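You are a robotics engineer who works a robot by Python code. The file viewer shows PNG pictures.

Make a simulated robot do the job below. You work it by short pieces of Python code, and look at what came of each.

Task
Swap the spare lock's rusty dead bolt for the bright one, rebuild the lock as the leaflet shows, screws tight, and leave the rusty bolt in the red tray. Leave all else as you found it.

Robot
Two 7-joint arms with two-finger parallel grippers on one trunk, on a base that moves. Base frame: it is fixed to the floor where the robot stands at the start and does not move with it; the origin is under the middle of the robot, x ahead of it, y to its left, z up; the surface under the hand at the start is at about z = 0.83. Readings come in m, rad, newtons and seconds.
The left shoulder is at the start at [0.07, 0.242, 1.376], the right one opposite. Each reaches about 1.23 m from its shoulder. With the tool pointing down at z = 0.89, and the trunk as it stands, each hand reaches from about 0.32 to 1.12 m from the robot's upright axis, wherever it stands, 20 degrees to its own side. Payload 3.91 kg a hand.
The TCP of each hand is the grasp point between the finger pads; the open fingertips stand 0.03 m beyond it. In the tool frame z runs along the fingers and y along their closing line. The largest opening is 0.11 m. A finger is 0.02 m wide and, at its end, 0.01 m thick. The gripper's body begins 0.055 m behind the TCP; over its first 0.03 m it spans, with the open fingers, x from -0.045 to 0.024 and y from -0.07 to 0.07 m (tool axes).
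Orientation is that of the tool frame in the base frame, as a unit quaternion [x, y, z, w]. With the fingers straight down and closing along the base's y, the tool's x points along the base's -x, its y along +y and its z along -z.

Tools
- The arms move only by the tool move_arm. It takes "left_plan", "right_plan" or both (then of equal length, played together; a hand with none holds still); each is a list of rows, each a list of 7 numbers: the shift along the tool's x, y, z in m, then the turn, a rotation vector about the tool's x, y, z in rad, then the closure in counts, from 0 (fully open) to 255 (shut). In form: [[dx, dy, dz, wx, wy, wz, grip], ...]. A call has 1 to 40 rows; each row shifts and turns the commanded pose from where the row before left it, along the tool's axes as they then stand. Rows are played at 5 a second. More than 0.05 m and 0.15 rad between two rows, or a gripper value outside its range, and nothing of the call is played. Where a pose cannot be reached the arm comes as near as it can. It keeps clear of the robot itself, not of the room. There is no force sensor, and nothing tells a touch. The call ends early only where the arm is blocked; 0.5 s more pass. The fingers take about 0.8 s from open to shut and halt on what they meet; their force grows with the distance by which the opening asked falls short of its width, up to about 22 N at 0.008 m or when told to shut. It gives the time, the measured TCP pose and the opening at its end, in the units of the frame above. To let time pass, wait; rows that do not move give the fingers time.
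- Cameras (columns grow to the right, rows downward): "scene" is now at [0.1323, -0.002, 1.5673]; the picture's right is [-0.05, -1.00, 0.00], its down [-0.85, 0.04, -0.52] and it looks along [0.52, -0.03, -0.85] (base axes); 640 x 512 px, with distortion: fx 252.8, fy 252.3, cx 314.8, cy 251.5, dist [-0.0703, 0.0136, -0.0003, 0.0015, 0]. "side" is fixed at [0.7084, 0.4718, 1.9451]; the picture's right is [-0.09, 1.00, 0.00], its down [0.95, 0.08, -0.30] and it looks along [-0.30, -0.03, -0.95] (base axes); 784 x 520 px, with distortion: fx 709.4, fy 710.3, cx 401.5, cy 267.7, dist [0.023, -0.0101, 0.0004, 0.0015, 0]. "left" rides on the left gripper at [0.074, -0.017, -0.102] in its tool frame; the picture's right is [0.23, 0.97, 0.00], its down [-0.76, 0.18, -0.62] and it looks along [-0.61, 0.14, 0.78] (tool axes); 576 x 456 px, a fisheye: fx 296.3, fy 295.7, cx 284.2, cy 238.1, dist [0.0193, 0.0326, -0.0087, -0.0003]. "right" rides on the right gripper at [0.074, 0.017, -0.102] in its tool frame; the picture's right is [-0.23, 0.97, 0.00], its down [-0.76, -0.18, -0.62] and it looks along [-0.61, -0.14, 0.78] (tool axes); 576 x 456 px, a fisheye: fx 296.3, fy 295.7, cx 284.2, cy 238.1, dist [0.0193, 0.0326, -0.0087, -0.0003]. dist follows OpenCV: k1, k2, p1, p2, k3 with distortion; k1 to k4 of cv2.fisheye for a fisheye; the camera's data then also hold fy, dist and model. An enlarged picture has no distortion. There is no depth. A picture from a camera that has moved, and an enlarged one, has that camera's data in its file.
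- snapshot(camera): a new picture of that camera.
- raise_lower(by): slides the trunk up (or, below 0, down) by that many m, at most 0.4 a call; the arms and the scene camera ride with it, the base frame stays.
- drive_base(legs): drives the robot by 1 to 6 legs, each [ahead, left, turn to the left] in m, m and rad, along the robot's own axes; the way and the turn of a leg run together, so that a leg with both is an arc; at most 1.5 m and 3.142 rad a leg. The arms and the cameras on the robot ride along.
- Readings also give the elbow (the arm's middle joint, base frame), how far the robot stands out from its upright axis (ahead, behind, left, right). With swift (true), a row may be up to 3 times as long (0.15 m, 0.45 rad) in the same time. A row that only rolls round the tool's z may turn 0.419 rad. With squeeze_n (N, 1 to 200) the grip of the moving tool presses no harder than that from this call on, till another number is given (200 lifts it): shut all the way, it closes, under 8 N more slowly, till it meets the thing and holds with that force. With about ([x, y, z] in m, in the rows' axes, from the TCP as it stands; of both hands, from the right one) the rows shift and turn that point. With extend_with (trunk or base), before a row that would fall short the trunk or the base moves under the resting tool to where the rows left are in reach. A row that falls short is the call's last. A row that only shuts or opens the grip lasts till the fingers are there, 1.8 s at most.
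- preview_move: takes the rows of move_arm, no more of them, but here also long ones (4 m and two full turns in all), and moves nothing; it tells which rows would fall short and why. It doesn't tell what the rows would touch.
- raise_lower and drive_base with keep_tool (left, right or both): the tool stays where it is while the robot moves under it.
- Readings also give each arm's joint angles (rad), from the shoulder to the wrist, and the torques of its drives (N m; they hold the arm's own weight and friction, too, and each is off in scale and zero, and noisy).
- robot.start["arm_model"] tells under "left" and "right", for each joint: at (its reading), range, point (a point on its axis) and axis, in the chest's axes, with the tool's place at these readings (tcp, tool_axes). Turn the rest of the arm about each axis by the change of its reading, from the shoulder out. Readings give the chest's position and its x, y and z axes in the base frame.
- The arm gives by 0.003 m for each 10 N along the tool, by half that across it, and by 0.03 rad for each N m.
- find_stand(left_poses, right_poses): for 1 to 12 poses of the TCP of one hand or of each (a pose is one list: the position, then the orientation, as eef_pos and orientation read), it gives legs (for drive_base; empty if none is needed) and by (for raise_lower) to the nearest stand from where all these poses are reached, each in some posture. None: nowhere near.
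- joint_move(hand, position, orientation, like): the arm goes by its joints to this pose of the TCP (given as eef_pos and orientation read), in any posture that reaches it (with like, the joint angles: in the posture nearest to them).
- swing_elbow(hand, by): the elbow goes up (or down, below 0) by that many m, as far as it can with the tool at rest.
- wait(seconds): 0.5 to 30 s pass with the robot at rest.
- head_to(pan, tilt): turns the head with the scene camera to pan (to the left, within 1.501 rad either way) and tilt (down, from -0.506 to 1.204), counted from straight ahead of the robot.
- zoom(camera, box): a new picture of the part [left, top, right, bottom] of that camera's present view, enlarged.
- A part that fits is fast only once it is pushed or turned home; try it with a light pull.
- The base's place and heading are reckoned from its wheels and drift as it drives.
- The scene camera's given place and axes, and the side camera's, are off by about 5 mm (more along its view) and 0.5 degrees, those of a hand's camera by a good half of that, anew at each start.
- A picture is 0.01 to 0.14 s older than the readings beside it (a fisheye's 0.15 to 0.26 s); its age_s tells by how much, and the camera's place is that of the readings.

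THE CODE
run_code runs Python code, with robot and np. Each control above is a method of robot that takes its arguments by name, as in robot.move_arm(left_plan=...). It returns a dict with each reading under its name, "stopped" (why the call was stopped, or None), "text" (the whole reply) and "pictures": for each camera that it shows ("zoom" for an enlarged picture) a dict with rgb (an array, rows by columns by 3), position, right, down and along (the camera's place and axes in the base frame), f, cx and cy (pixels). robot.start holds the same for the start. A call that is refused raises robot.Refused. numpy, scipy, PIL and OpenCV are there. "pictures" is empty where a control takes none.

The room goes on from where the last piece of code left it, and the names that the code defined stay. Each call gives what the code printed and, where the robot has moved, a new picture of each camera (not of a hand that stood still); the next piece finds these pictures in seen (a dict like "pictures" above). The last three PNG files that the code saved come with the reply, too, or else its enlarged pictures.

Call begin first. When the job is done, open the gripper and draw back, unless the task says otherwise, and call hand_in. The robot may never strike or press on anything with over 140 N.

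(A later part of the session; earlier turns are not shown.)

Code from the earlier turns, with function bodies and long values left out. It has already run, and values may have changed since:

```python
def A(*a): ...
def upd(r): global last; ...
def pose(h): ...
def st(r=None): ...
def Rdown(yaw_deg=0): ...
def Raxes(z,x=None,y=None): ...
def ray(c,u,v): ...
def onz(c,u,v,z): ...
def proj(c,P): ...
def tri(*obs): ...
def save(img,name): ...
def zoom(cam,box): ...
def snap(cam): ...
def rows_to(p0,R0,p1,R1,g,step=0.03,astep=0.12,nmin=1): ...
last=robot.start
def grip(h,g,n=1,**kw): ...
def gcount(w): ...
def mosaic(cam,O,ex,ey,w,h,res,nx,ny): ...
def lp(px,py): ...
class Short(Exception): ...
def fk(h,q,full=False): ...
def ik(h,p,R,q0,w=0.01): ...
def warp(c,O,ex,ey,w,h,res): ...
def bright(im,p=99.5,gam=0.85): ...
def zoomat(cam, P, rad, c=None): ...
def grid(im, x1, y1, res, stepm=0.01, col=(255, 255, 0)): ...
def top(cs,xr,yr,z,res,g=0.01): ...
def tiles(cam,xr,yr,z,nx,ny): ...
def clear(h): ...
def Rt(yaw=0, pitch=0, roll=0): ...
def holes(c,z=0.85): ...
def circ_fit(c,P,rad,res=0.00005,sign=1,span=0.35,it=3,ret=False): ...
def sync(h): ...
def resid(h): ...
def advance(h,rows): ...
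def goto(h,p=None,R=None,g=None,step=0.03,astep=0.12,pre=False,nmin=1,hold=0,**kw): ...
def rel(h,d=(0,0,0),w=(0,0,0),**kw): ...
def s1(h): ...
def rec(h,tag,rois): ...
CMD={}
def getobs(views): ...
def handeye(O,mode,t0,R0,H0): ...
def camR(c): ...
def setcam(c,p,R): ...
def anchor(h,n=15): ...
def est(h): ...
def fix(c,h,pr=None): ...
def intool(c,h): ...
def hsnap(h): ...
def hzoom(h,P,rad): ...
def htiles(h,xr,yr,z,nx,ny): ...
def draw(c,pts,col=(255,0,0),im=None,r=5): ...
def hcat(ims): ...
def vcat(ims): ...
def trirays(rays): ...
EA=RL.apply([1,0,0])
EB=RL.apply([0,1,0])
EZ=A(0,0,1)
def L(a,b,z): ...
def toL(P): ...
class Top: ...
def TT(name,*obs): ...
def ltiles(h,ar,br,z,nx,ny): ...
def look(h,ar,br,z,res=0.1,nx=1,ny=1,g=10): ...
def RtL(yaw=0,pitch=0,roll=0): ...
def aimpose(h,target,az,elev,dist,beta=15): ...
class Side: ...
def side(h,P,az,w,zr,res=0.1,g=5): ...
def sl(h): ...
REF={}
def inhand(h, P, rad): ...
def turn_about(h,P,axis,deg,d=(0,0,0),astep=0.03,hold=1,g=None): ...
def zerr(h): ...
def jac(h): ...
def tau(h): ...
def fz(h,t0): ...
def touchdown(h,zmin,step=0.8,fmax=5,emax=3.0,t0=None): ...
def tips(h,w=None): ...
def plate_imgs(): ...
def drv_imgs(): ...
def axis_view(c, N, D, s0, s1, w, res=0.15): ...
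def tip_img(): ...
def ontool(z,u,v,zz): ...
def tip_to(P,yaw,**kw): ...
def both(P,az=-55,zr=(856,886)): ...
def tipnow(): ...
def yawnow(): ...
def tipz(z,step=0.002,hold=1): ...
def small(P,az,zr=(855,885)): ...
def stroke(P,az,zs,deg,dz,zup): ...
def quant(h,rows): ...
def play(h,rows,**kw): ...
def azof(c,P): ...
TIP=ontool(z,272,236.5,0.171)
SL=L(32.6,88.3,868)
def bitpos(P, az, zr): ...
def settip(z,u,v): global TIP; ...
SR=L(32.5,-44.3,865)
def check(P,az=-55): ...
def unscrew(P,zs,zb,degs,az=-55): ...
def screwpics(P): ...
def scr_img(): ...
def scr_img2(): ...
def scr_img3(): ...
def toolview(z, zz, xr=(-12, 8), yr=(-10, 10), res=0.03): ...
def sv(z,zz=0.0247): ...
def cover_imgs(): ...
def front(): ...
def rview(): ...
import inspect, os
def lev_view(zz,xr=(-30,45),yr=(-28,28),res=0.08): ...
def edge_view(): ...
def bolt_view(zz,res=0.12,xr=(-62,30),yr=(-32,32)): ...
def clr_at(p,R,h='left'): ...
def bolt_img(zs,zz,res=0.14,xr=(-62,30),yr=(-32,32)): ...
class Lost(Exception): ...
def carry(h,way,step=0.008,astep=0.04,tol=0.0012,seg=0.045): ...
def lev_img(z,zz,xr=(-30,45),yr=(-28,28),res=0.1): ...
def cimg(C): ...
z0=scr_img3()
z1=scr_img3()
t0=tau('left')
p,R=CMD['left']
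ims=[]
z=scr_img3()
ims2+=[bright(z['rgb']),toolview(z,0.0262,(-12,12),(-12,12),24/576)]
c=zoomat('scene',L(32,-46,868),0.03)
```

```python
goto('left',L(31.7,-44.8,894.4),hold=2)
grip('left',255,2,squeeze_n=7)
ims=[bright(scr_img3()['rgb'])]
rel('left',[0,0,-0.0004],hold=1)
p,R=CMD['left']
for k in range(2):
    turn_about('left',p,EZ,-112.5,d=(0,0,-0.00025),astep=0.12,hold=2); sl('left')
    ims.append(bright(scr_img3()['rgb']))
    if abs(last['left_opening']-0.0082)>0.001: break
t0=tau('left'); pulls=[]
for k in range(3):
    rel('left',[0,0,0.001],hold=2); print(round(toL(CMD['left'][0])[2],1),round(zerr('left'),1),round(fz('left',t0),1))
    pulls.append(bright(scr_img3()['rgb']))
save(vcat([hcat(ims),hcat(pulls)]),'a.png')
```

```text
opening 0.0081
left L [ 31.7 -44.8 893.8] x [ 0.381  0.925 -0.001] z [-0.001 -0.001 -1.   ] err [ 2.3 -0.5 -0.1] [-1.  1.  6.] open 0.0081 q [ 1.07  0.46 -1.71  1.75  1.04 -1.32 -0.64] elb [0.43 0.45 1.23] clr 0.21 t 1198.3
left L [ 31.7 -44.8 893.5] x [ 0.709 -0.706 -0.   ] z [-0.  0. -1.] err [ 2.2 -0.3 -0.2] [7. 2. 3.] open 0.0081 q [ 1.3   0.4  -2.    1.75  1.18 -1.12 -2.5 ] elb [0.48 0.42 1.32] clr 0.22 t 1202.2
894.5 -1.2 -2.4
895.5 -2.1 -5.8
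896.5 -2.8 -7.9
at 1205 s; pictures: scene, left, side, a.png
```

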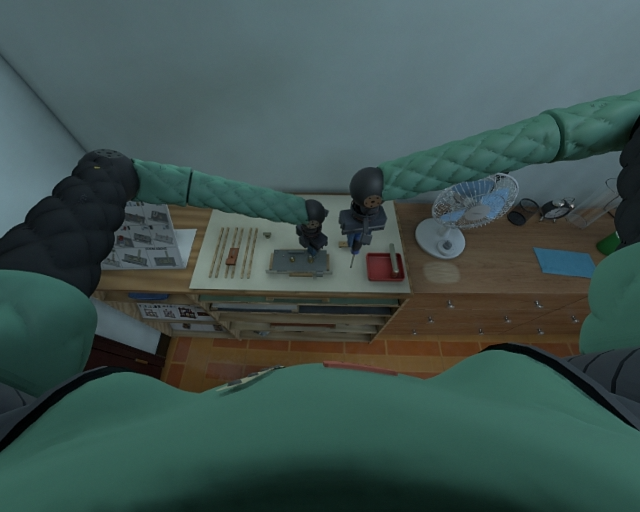

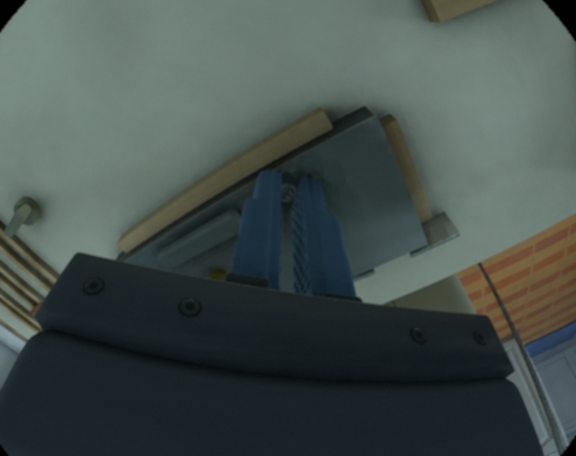

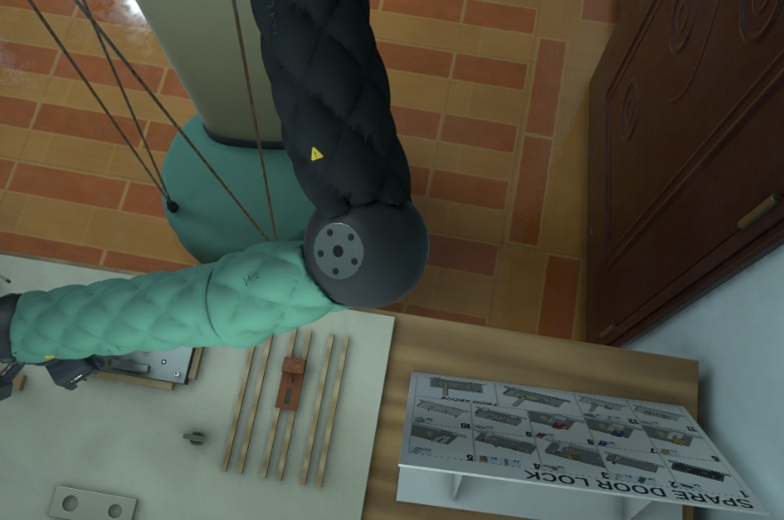

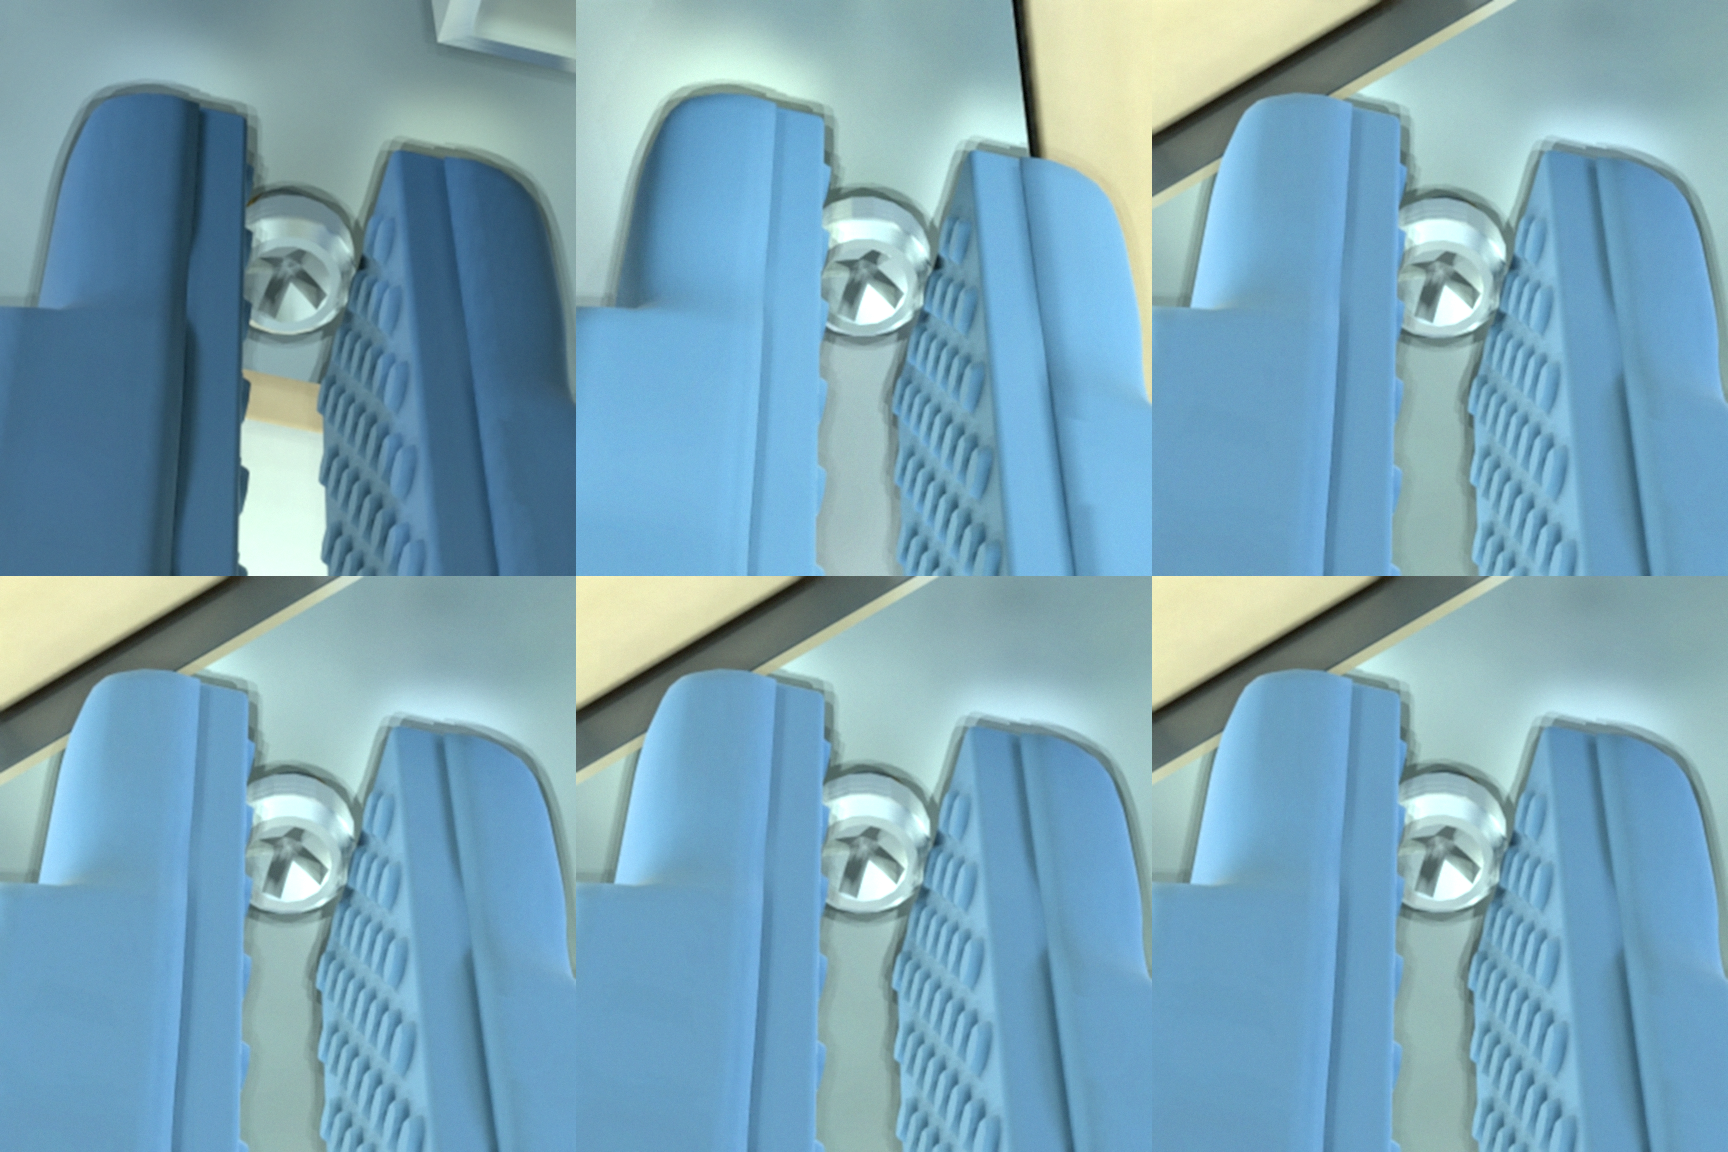

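```python
rel('left',[0,0,-0.0028],hold=1)
grip('left',gcount(0.015),2)
rel('left',[0,0,0.045],step=0.008)
goto('left',L(55,-45,940),RtL(-160),step=0.02,astep=0.14)
goto('left',L(49,-100,935),RtL(-90),step=0.02,astep=0.14,hold=3)
TR=look('left',(24,40),(-53,-37),867.2,0.03,g=2)
goto('left',L(49,30,935),RtL(-90),step=0.025,hold=3)
TLf=look('left',(24,40),(79,95),867.2,0.03,g=2)
save(hcat([TLf.im,TR.im]),'a.png'); sl('left')
zt=tip_img(); save(hcat([bright(zt['rgb']),bright(REF['tip']['rgb']) if isinstance(REF['tip'],dict) else bright(zt['rgb'])]),'b.png'); print(TIP, toL(SL), toL(SR))
```

```text
opening 0.0152
left L [ 49.  30. 935.] x [-0.  1.  0.] z [-0.  0. -1.] err [ 1.7 -0.1  0.7] [ 1. -4.  4.] open 0.0152 q [ 1.11  0.59 -1.67  1.82  1.08 -1.33 -0.33] elb [0.41 0.51 1.27] clr 0.20 t 1214.8
[ 0.0022 -0.0005  0.1755] [ 32.6  88.3 868. ] [ 32.5 -44.3 865. ]
at 1215 s; pictures: scene, left, side, a.png, b.png
```

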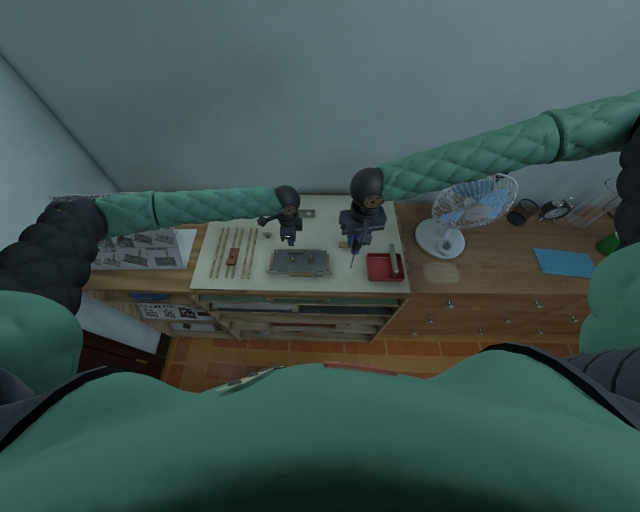

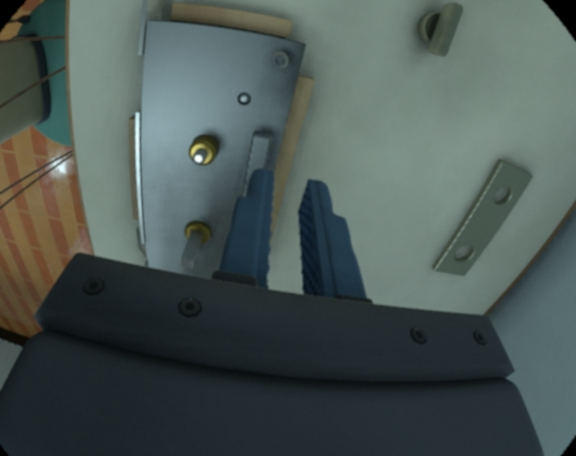

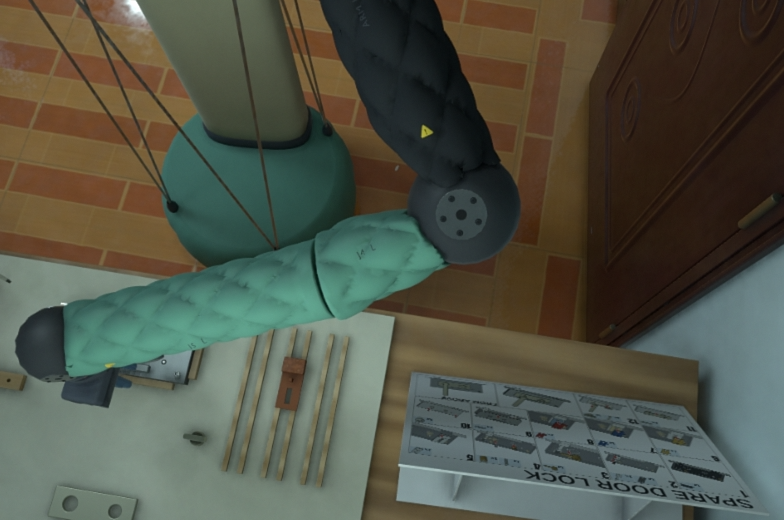

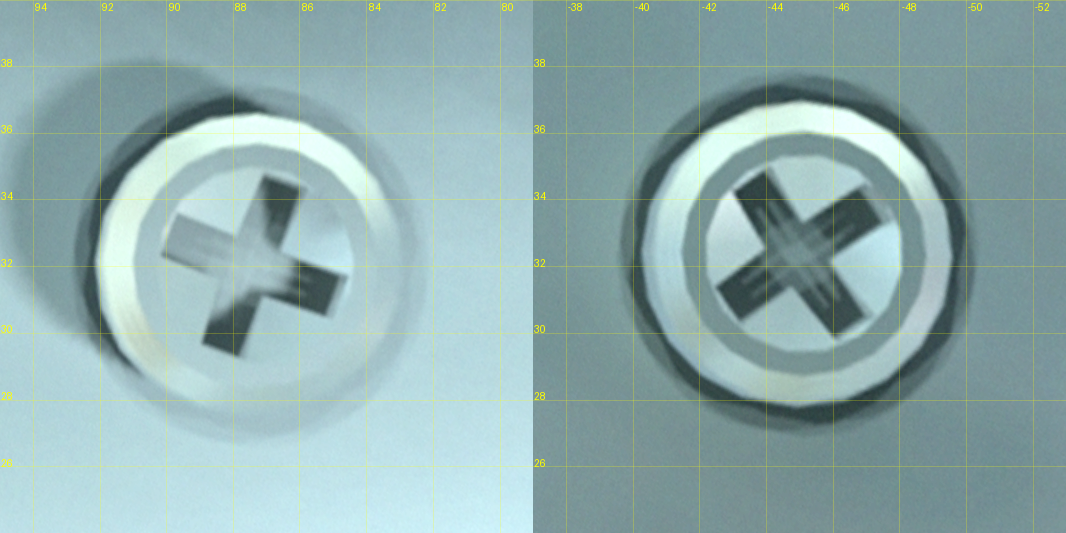

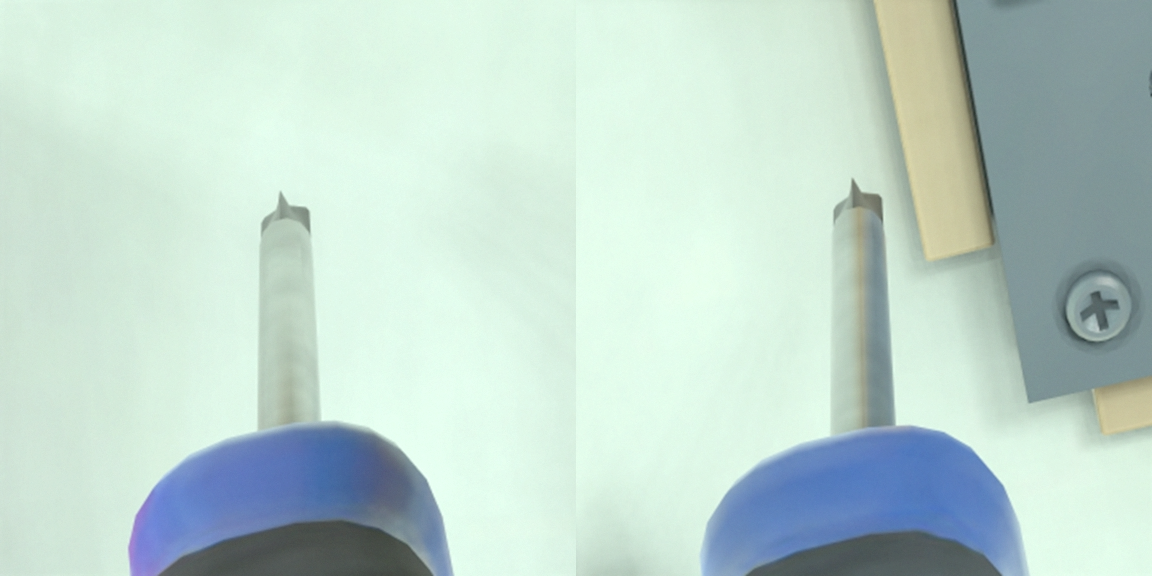

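```python
settip(zt,281,191)
po,Ro=aimpose('left',L(40,88,890),-55,20,0.235); print(toL(po))
goto('left',L(30,120,985),RtL(-70),g=0,step=0.025)
goto('left',po+A(0,0,0.03),Ro,step=0.025,astep=0.12)
goto('left',po,hold=1); sl('left')
tip_to(L(-40,-120,935),10,step=0.015)
tip_to(L(32.6,88.3,935),68,step=0.015,astep=0.1)
tip_to(L(32.6,88.3,925),158,step=0.015,astep=0.12)
tip_to(L(32.6,88.3,890),248,step=0.008,astep=0.12)
tip_to(L(32.6,88.3,872),248,step=0.004,hold=3); sl('right'); print(toL(tipnow()),yawnow())
save(check(L(32.6,88.3,867)),'a.png')
```

```text
TIP [  2.7805   0.5464 175.5   ]
[ -2.4721 178.4194 970.9946]
left L [ -2.5 178.4 971. ] x [-0.328  0.47  -0.819] z [ 0.47  -0.671 -0.573] err [-0.2 -1.  -1.1] [-4.  2.  2.] open 0.1098 q [ 0.73  1.11 -1.41  2.03  1.05 -0.25 -0.12] elb [0.18 0.71 1.28] clr 0.15 t 1220.7
right L [  31.    86.  1047.5] x [ 0.375  0.927 -0.   ] z [ 0. -0. -1.] err [ 1.3 -0.7  1.4] [-3. -2. -1.] open 0.0315 q [ 1.57  0.23 -2.06  1.79  1.45 -1.1  -2.66] elb [ 0.52 -0.34  1.48] clr 0.31 t 1234.9
[ 32.5981  88.2656 872.0355] 247.97619491883253
at 1235 s; pictures: scene, right, left, side, a.png
```

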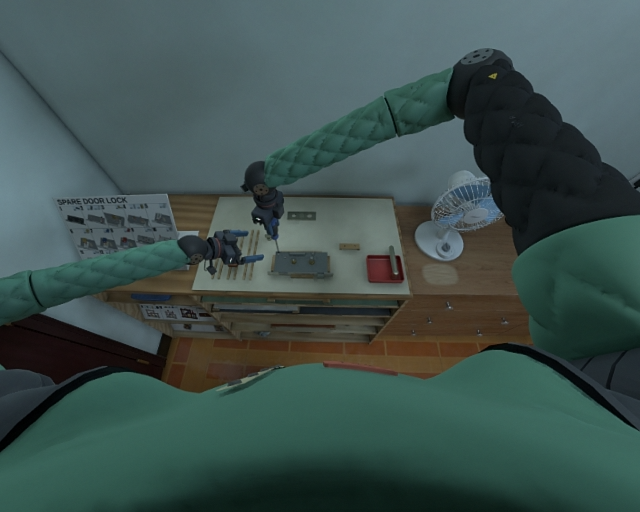

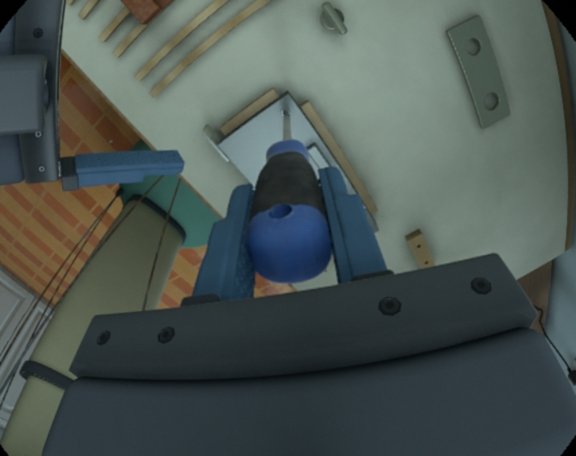

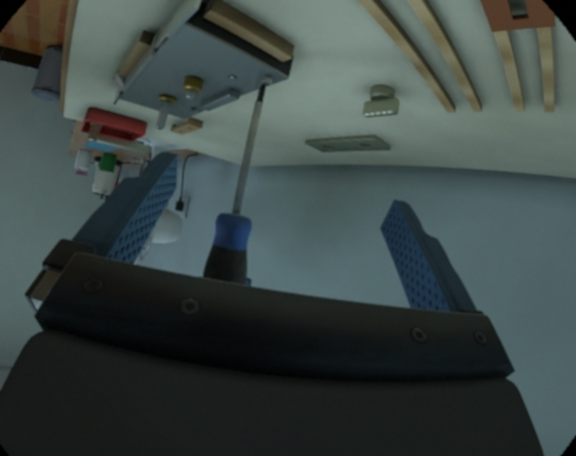

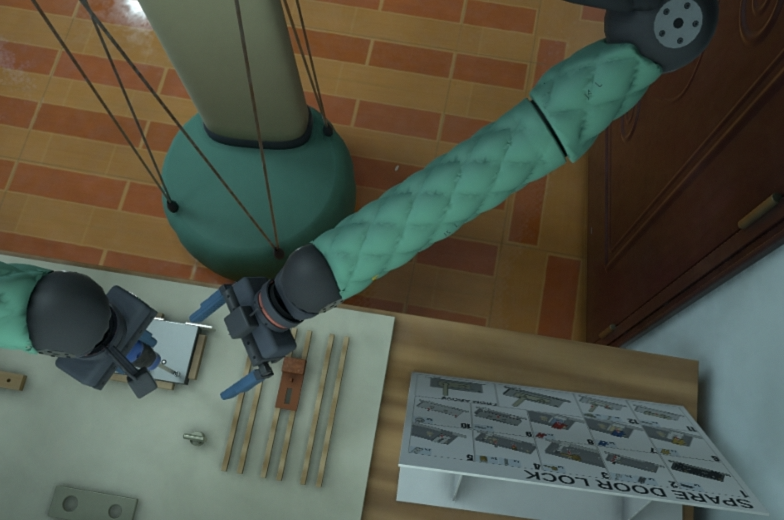

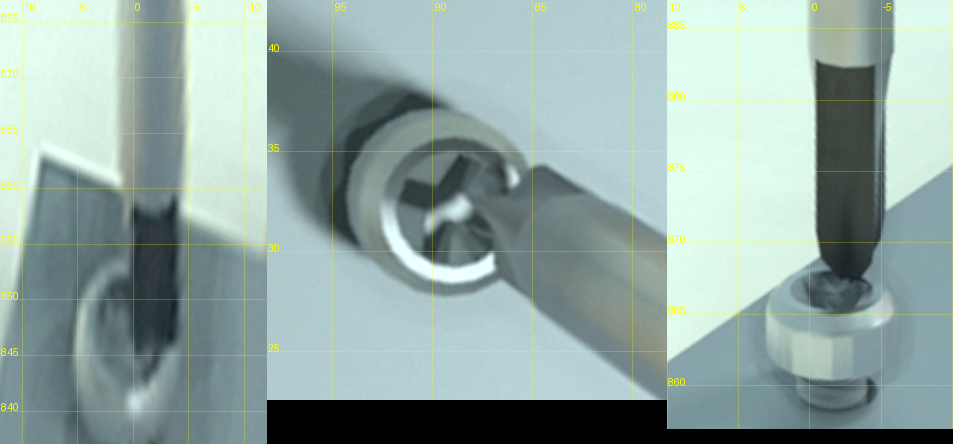

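```python
TIP[:]=A(0.0019,0.00035,0.1788)
print(toL(tipnow()))
SL2=L(32.4,89.4,867)
tip_to(A(SL2[0],SL2[1],0.870),248,step=0.001,hold=3); sl('right')
save(check(SL2),'a.png')
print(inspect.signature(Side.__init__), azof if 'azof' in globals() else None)
```

```text
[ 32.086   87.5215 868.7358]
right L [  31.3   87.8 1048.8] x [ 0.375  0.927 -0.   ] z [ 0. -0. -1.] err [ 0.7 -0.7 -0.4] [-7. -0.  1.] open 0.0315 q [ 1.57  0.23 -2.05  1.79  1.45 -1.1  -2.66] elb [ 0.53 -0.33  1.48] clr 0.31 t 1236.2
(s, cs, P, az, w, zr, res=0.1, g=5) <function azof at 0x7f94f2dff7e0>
at 1236 s; pictures: scene, side, a.png
```

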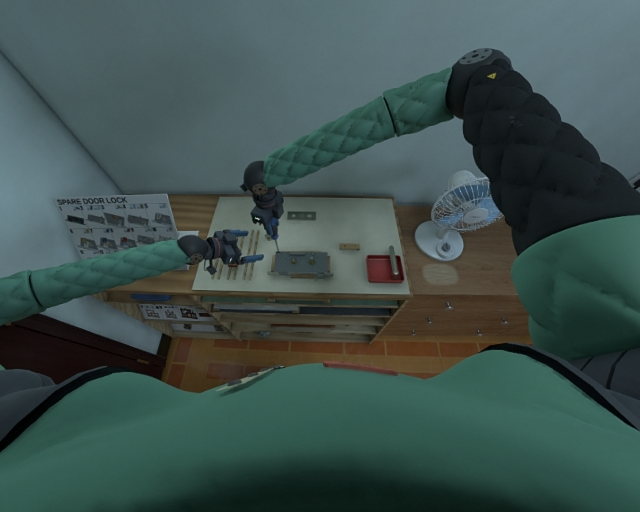

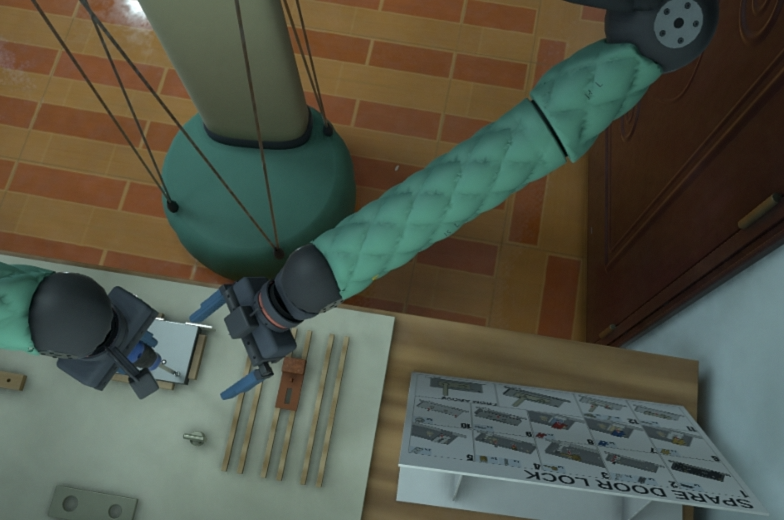

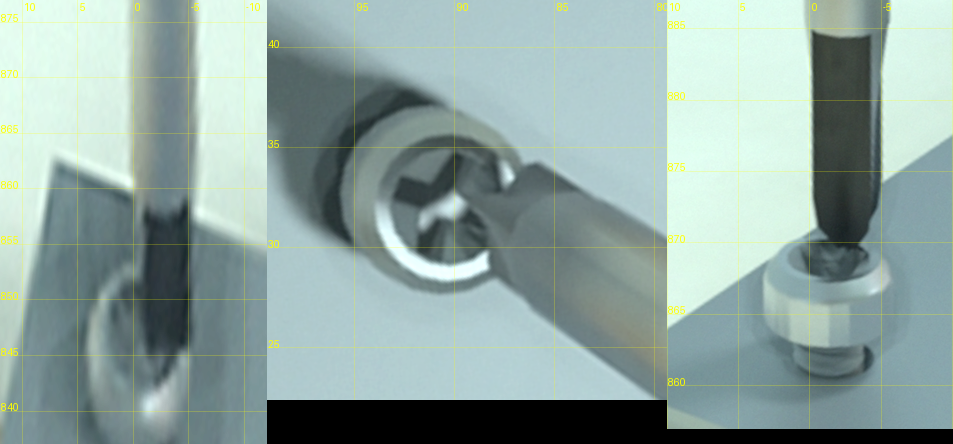

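```python
sl('left'); print(last['chest position'], last.get('trunk travel'))
tipz(874,hold=3); sl('right'); sl('left')
save(check(SL2),'a.png')
zt2=tip_img(); save(hcat([bright(zt2['rgb']),bright(zt['rgb'])]),'b.png')
print(last['text'])
```

```text
left L [ -2.5 178.4 971. ] x [-0.328  0.47  -0.819] z [ 0.47  -0.671 -0.573] err [-0.5 -0.5 -0.7] [-4. -0.  0.] open 0.1098 q [ 0.72  1.1  -1.41  2.01  1.03 -0.24 -0.11] elb [0.18 0.71 1.28] clr 0.15 t 1236.2
[-0.0673, 0.0047, 1.4908] None
right L [  31.3   87.8 1052.8] x [ 0.375  0.927 -0.   ] z [ 0. -0. -1.] err [ 1.4 -0.2  0.3] [-4.  2.  2.] open 0.0315 q [ 1.58  0.23 -2.05  1.8   1.45 -1.1  -2.66] elb [ 0.52 -0.34  1.48] clr 0.31 t 1237.3
left L [ -2.5 178.4 971. ] x [-0.328  0.47  -0.819] z [ 0.47  -0.671 -0.573] err [-0.4 -0.3 -0.8] [-5.  1.  2.] open 0.1098 q [ 0.72  1.1  -1.41  2.01  1.03 -0.24 -0.11] elb [0.18 0.71 1.28] clr 0.15 t 1237.3
time: 1237.3
left_eef_pos: [0.5369, 0.2057, 0.9702]
left_orientation: [0.439, 0.77, -0.231, 0.402]
left_opening: 0.1098
left_joint angles: [0.719, 1.098, -1.414, 2.014, 1.031, -0.244, -0.112]
left_joint torques: [23.64, 21.4, 17.43, 9.29, -0.16, 0.73, 0.14]
left_elbow: [0.1776, 0.7062, 1.2849]
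right_eef_pos: [0.5652, 0.1126, 1.0531]
right_orientation: [0.85, 0.526, -0.002, 0.001]
right_opening: 0.0315
right_joint angles: [1.578, 0.234, -2.051, 1.796, 1.454, -1.103, -2.658]
right_joint torques: [44.78, -1.93, 19.17, 2.0, 0.35, -0.53, -0.68]
right_elbow: [0.5231, -0.3364, 1.4777]
right joints allow a turn about the tool's z of: [5.76, -0.175]
trunk travel left (down, up): [-0.936, 0.004]
robot x, y, heading: [-0.0842, -0.0022, -0.001]
stands out: [0.718, 0.27, 0.799, 0.414]
chest position: [-0.0668, 0.0053, 1.4902]
chest axes: [[1.0, -0.0003, -0.0089], [0.0003, 1.0, -0.0034], [0.0089, 0.0034, 1.0]]
head pan, tilt: [-0.052, 1.012]
at 1237 s; pictures: scene, right, side, a.png, b.png
```

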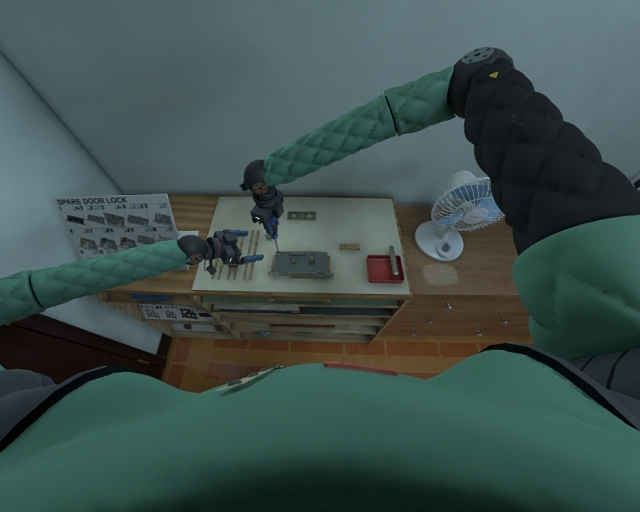

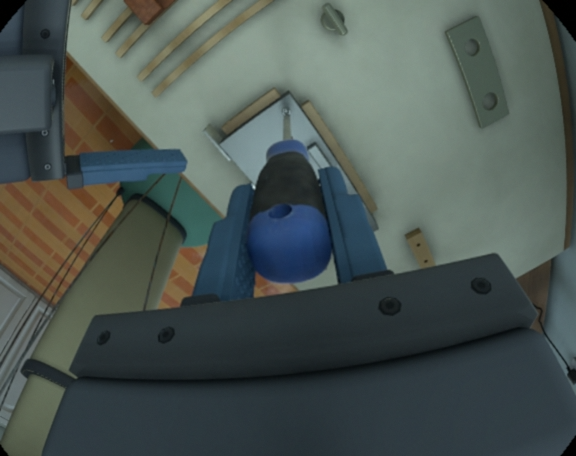

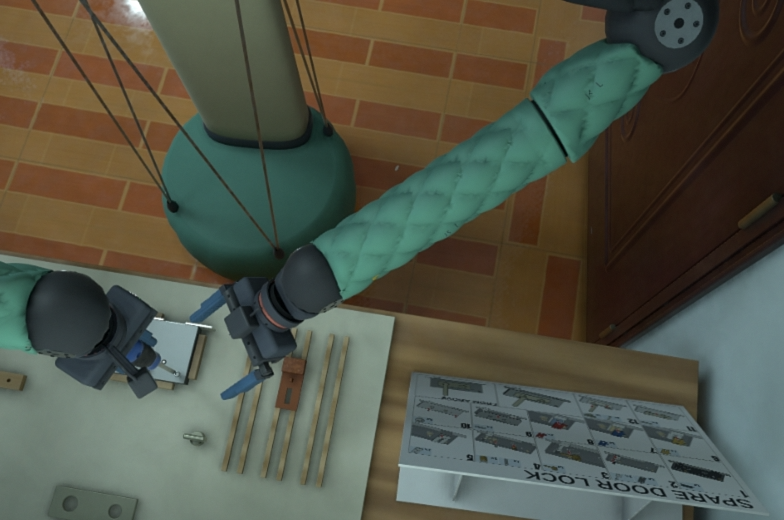

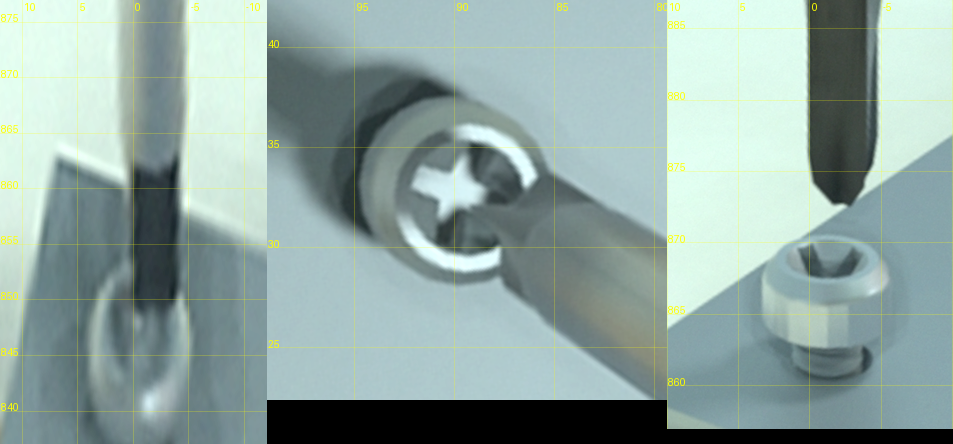

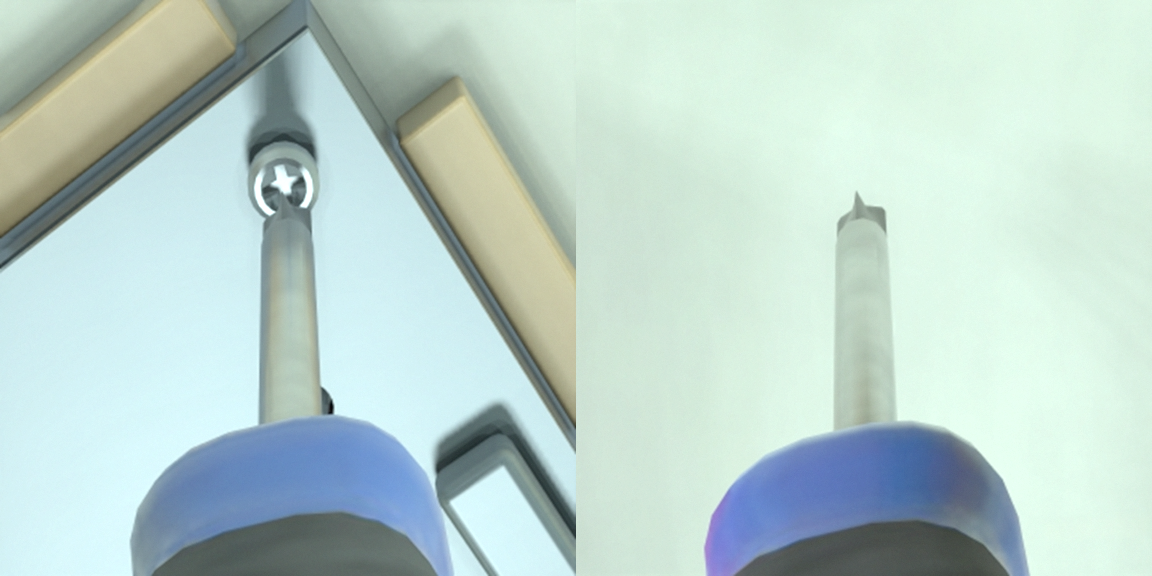

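```python
TIP[2]=0.1815
P=tipnow(); print(toL(P))
SL2=P+EA*0.0005+EB*0.0012; SL2[2]=0.867
tip_to(A(SL2[0],SL2[1],0.8715),248,step=0.001,hold=1)
tipz(868.3,step=0.001,hold=3); sl('right'); tR0=tau('right')
save(check(SL2),'a.png')
```

```text
[ 32.3901  89.3413 871.3349]
right L [  31.9   88.9 1049.8] x [ 0.375  0.927 -0.   ] z [ 0. -0. -1.] err [ 0.5 -1.3 -1.2] [-4.  2.  2.] open 0.0315 q [ 1.57  0.23 -2.05  1.79  1.45 -1.1  -2.66] elb [ 0.52 -0.34  1.47] clr 0.30 t 1239.5
at 1240 s; pictures: scene, side, a.png
```

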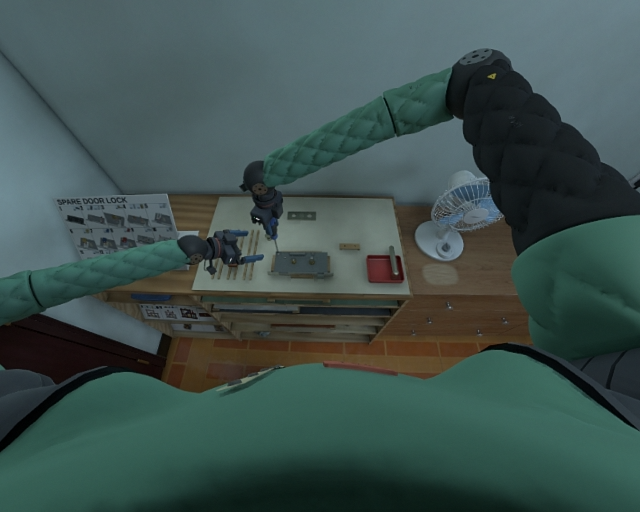

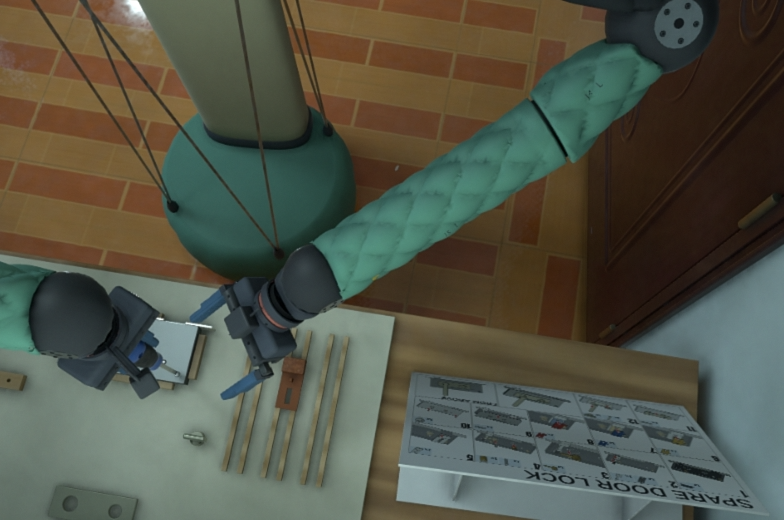

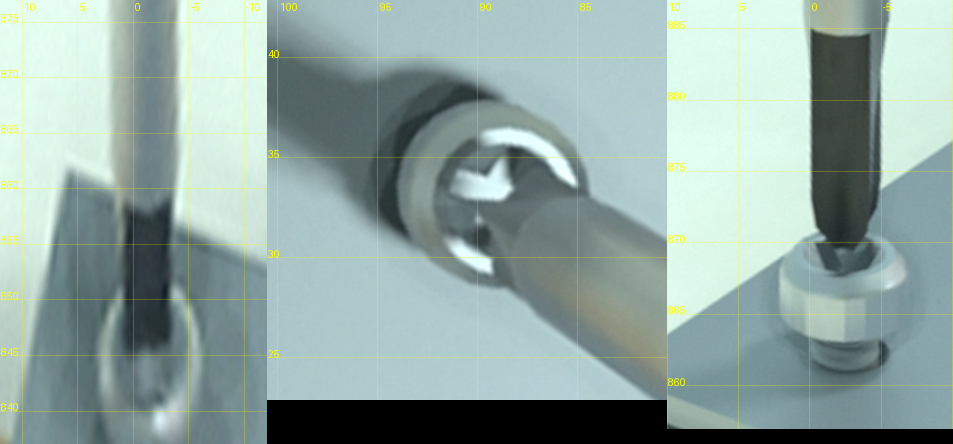

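```python
def rlog(tag=''):
    e=resid('right'); print(tag,'tip',toL(tipnow()).round(1),'yaw %.0f'%yawnow(),'zerr %.1f'%zerr('right'),'F %.1f'%fz('right',tR0),'tau7 %.2f'%tau('right')[6],'yawerr %.0f'%(e[5]*1000),'open',last['right_opening'])
for zc in (866.5,865.2,864.0,862.8):
    tipz(zc,step=0.001,hold=2); rlog()
save(check(SL2),'a.png')
```

```text
tip [ 32.9  90.4 866.5] yaw 248 zerr -0.5 F -1.7 tau7 -0.71 yawerr 2 open 0.0315
 tip [ 32.9  90.4 865.2] yaw 248 zerr -0.9 F -0.4 tau7 -0.77 yawerr 2 open 0.0315
 tip [ 32.9  90.4 864. ] yaw 248 zerr 0.3 F 1.8 tau7 -0.79 yawerr 2 open 0.0315
 tip [ 32.9  90.4 862.8] yaw 248 zerr 1.5 F 4.7 tau7 -0.73 yawerr 2 open 0.0315
at 1243 s; pictures: scene, right, side, a.png
```

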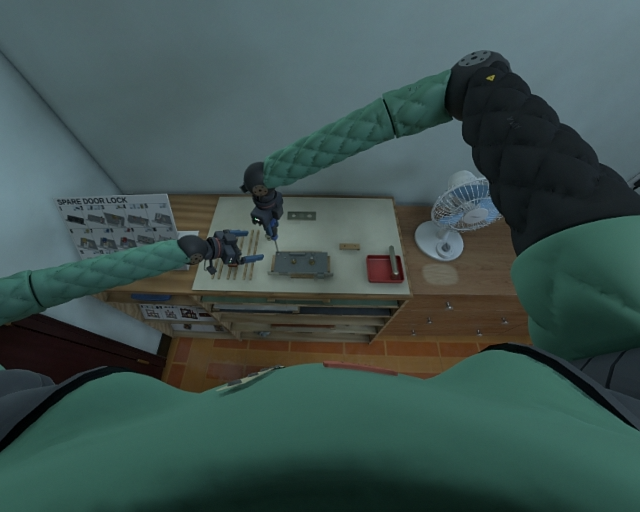

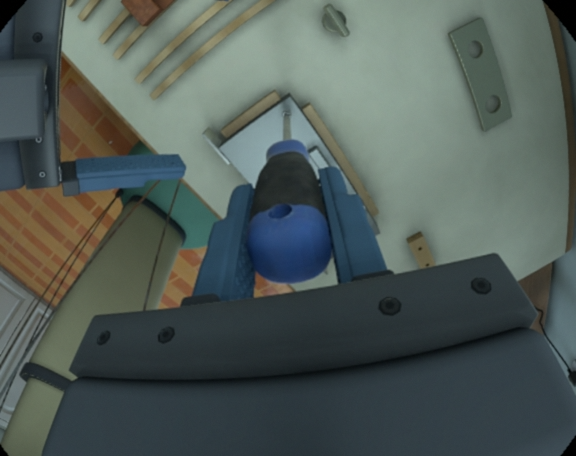

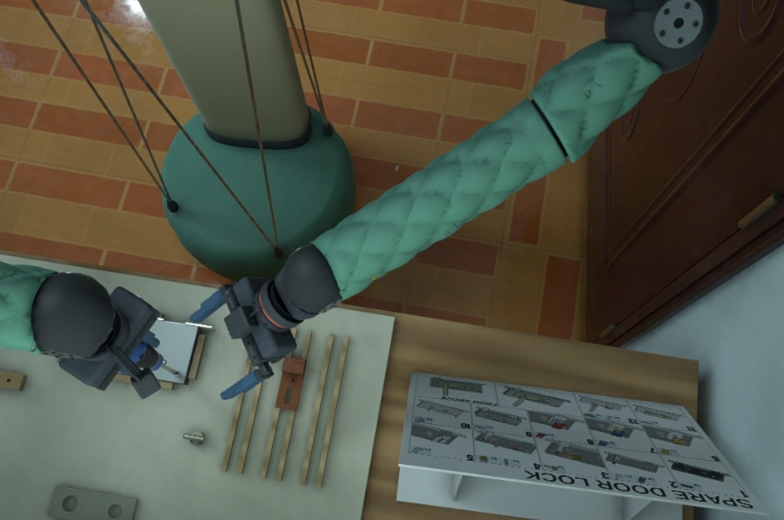

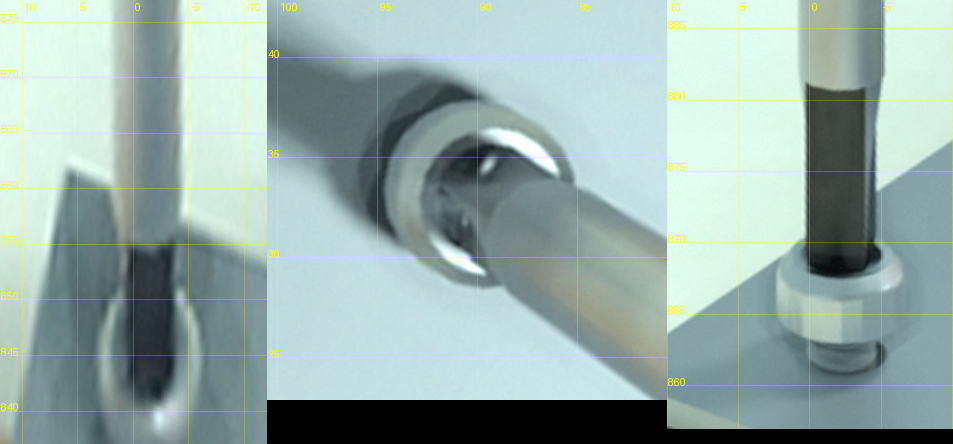

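```python
def stroke(P,total,seg=90,astep=0.1,lim=None,zr=(856,886)):
    ims=[]; n=int(round(total/seg))
    for k in range(n):
        turn_about('right',tipnow(),EZ,-seg,d=(0,0,-0.0008*seg/360),astep=astep,hold=1); rlog('s%d'%k)
        ims.append(small(P,-55,zr))
        if lim is not None and tau('right')[6]>lim: print('torque limit'); break
    return ims
tipz(862.4,hold=1)
ims=stroke(SL2,270)
save(hcat(ims+[check(SL2)]),'a.png')
```

```text
s0 tip [ 32.9  90.3 862.2] yaw 158 zerr 2.2 F 5.3 tau7 -0.76 yawerr 3 open 0.0315
s1 tip [ 32.8  90.3 862. ] yaw 68 zerr 1.2 F 7.7 tau7 -0.77 yawerr 4 open 0.0315
s2 tip [ 32.8  90.2 861.8] yaw -22 zerr 1.0 F 5.4 tau7 -0.72 yawerr 1 open 0.0315
at 1255 s; pictures: scene, right, side, a.png
```

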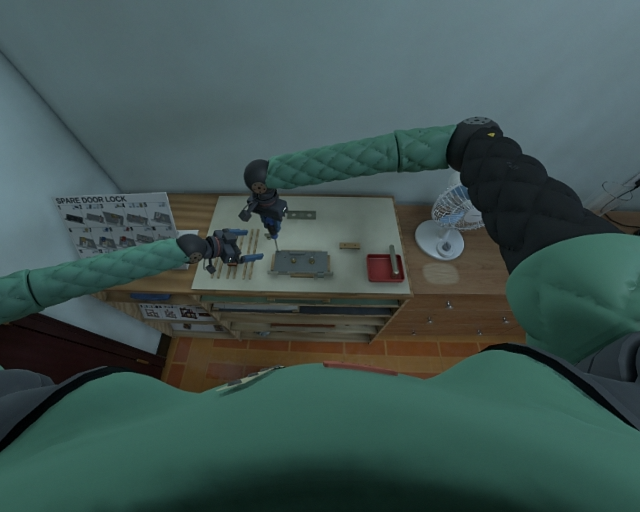

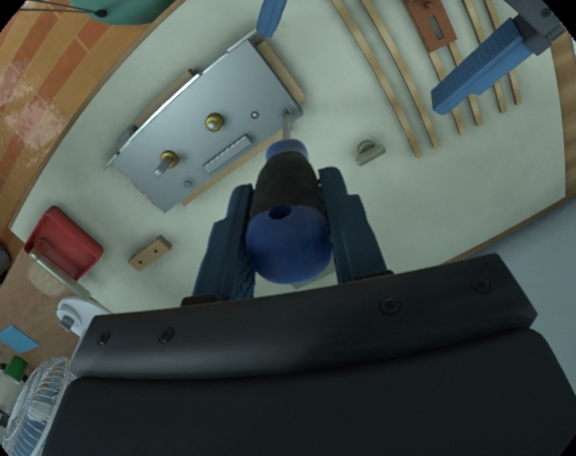

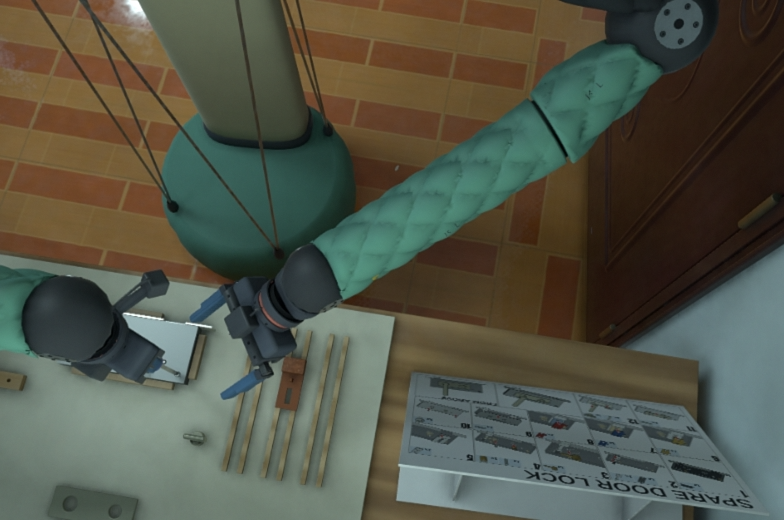

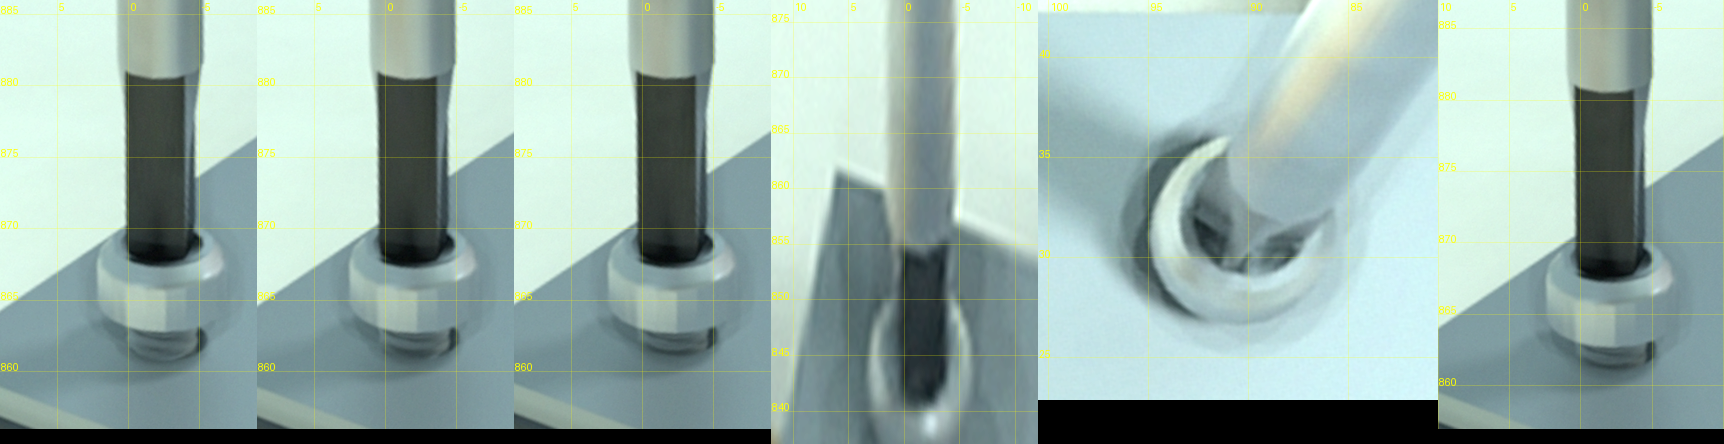

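```python
def reseat(P,ztop,zb,yaw=248,F=5.0):
    # lift, wind back, lower until pressed; returns ok, pictures
    tipz(ztop+5,step=0.002,hold=1)
    turn_about('right',tipnow(),EZ,yaw-yawnow(),astep=0.14,hold=1)
    tip_to(A(P[0],P[1],(ztop+1.5)/1000),yaw,step=0.0015,hold=3)
    global tR0
    tR0=tau('right'); pre=check(P); zc=ztop-2.0
    for k in range(6):
        tipz(zc,step=0.0012,hold=2); f=fz('right',tR0); e=zerr('right')
        if 0.5*(f+3.3*e)>F: break
        zc-=0.9
    rlog('seat'); b=bitpos(P,-55,(855,890)); print('bit',b[:2],'expect',zb)
    return abs(b[1]-zb)<1.2,[pre,small(P,-55,(856,886))]
turn_about('right',tipnow(),EZ,-7,astep=0.1,hold=1)
b0=bitpos(SL2,-55,(855,890)); print(b0[:2])
ok,ims=reseat(SL2,866.7,b0[1])
if ok: ims2=stroke(SL2,277,277/3)
save(vcat([hcat(ims)]+([hcat(ims2)] if ok else [])),'a.png')
```

```text
(np.float64(-2.3050000000000015), np.float64(880.62))
seat tip [ 32.8  90.5 862. ] yaw 248 zerr 2.3 F 4.9 tau7 -0.82 yawerr 7 open 0.0315
bit (np.float64(-2.0250000000000004), np.float64(880.34)) expect 880.62
s0 tip [ 32.9  90.4 861.8] yaw 156 zerr 1.6 F 8.5 tau7 -0.72 yawerr 9 open 0.0315
s1 tip [ 32.8  90.4 861.6] yaw 63 zerr 1.9 F 4.3 tau7 -0.68 yawerr 5 open 0.0315
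s2 tip [ 32.9  90.3 861.4] yaw -29 zerr 1.4 F 5.8 tau7 -0.74 yawerr 11 open 0.0315
at 1280 s; pictures: scene, right, side, a.png
```

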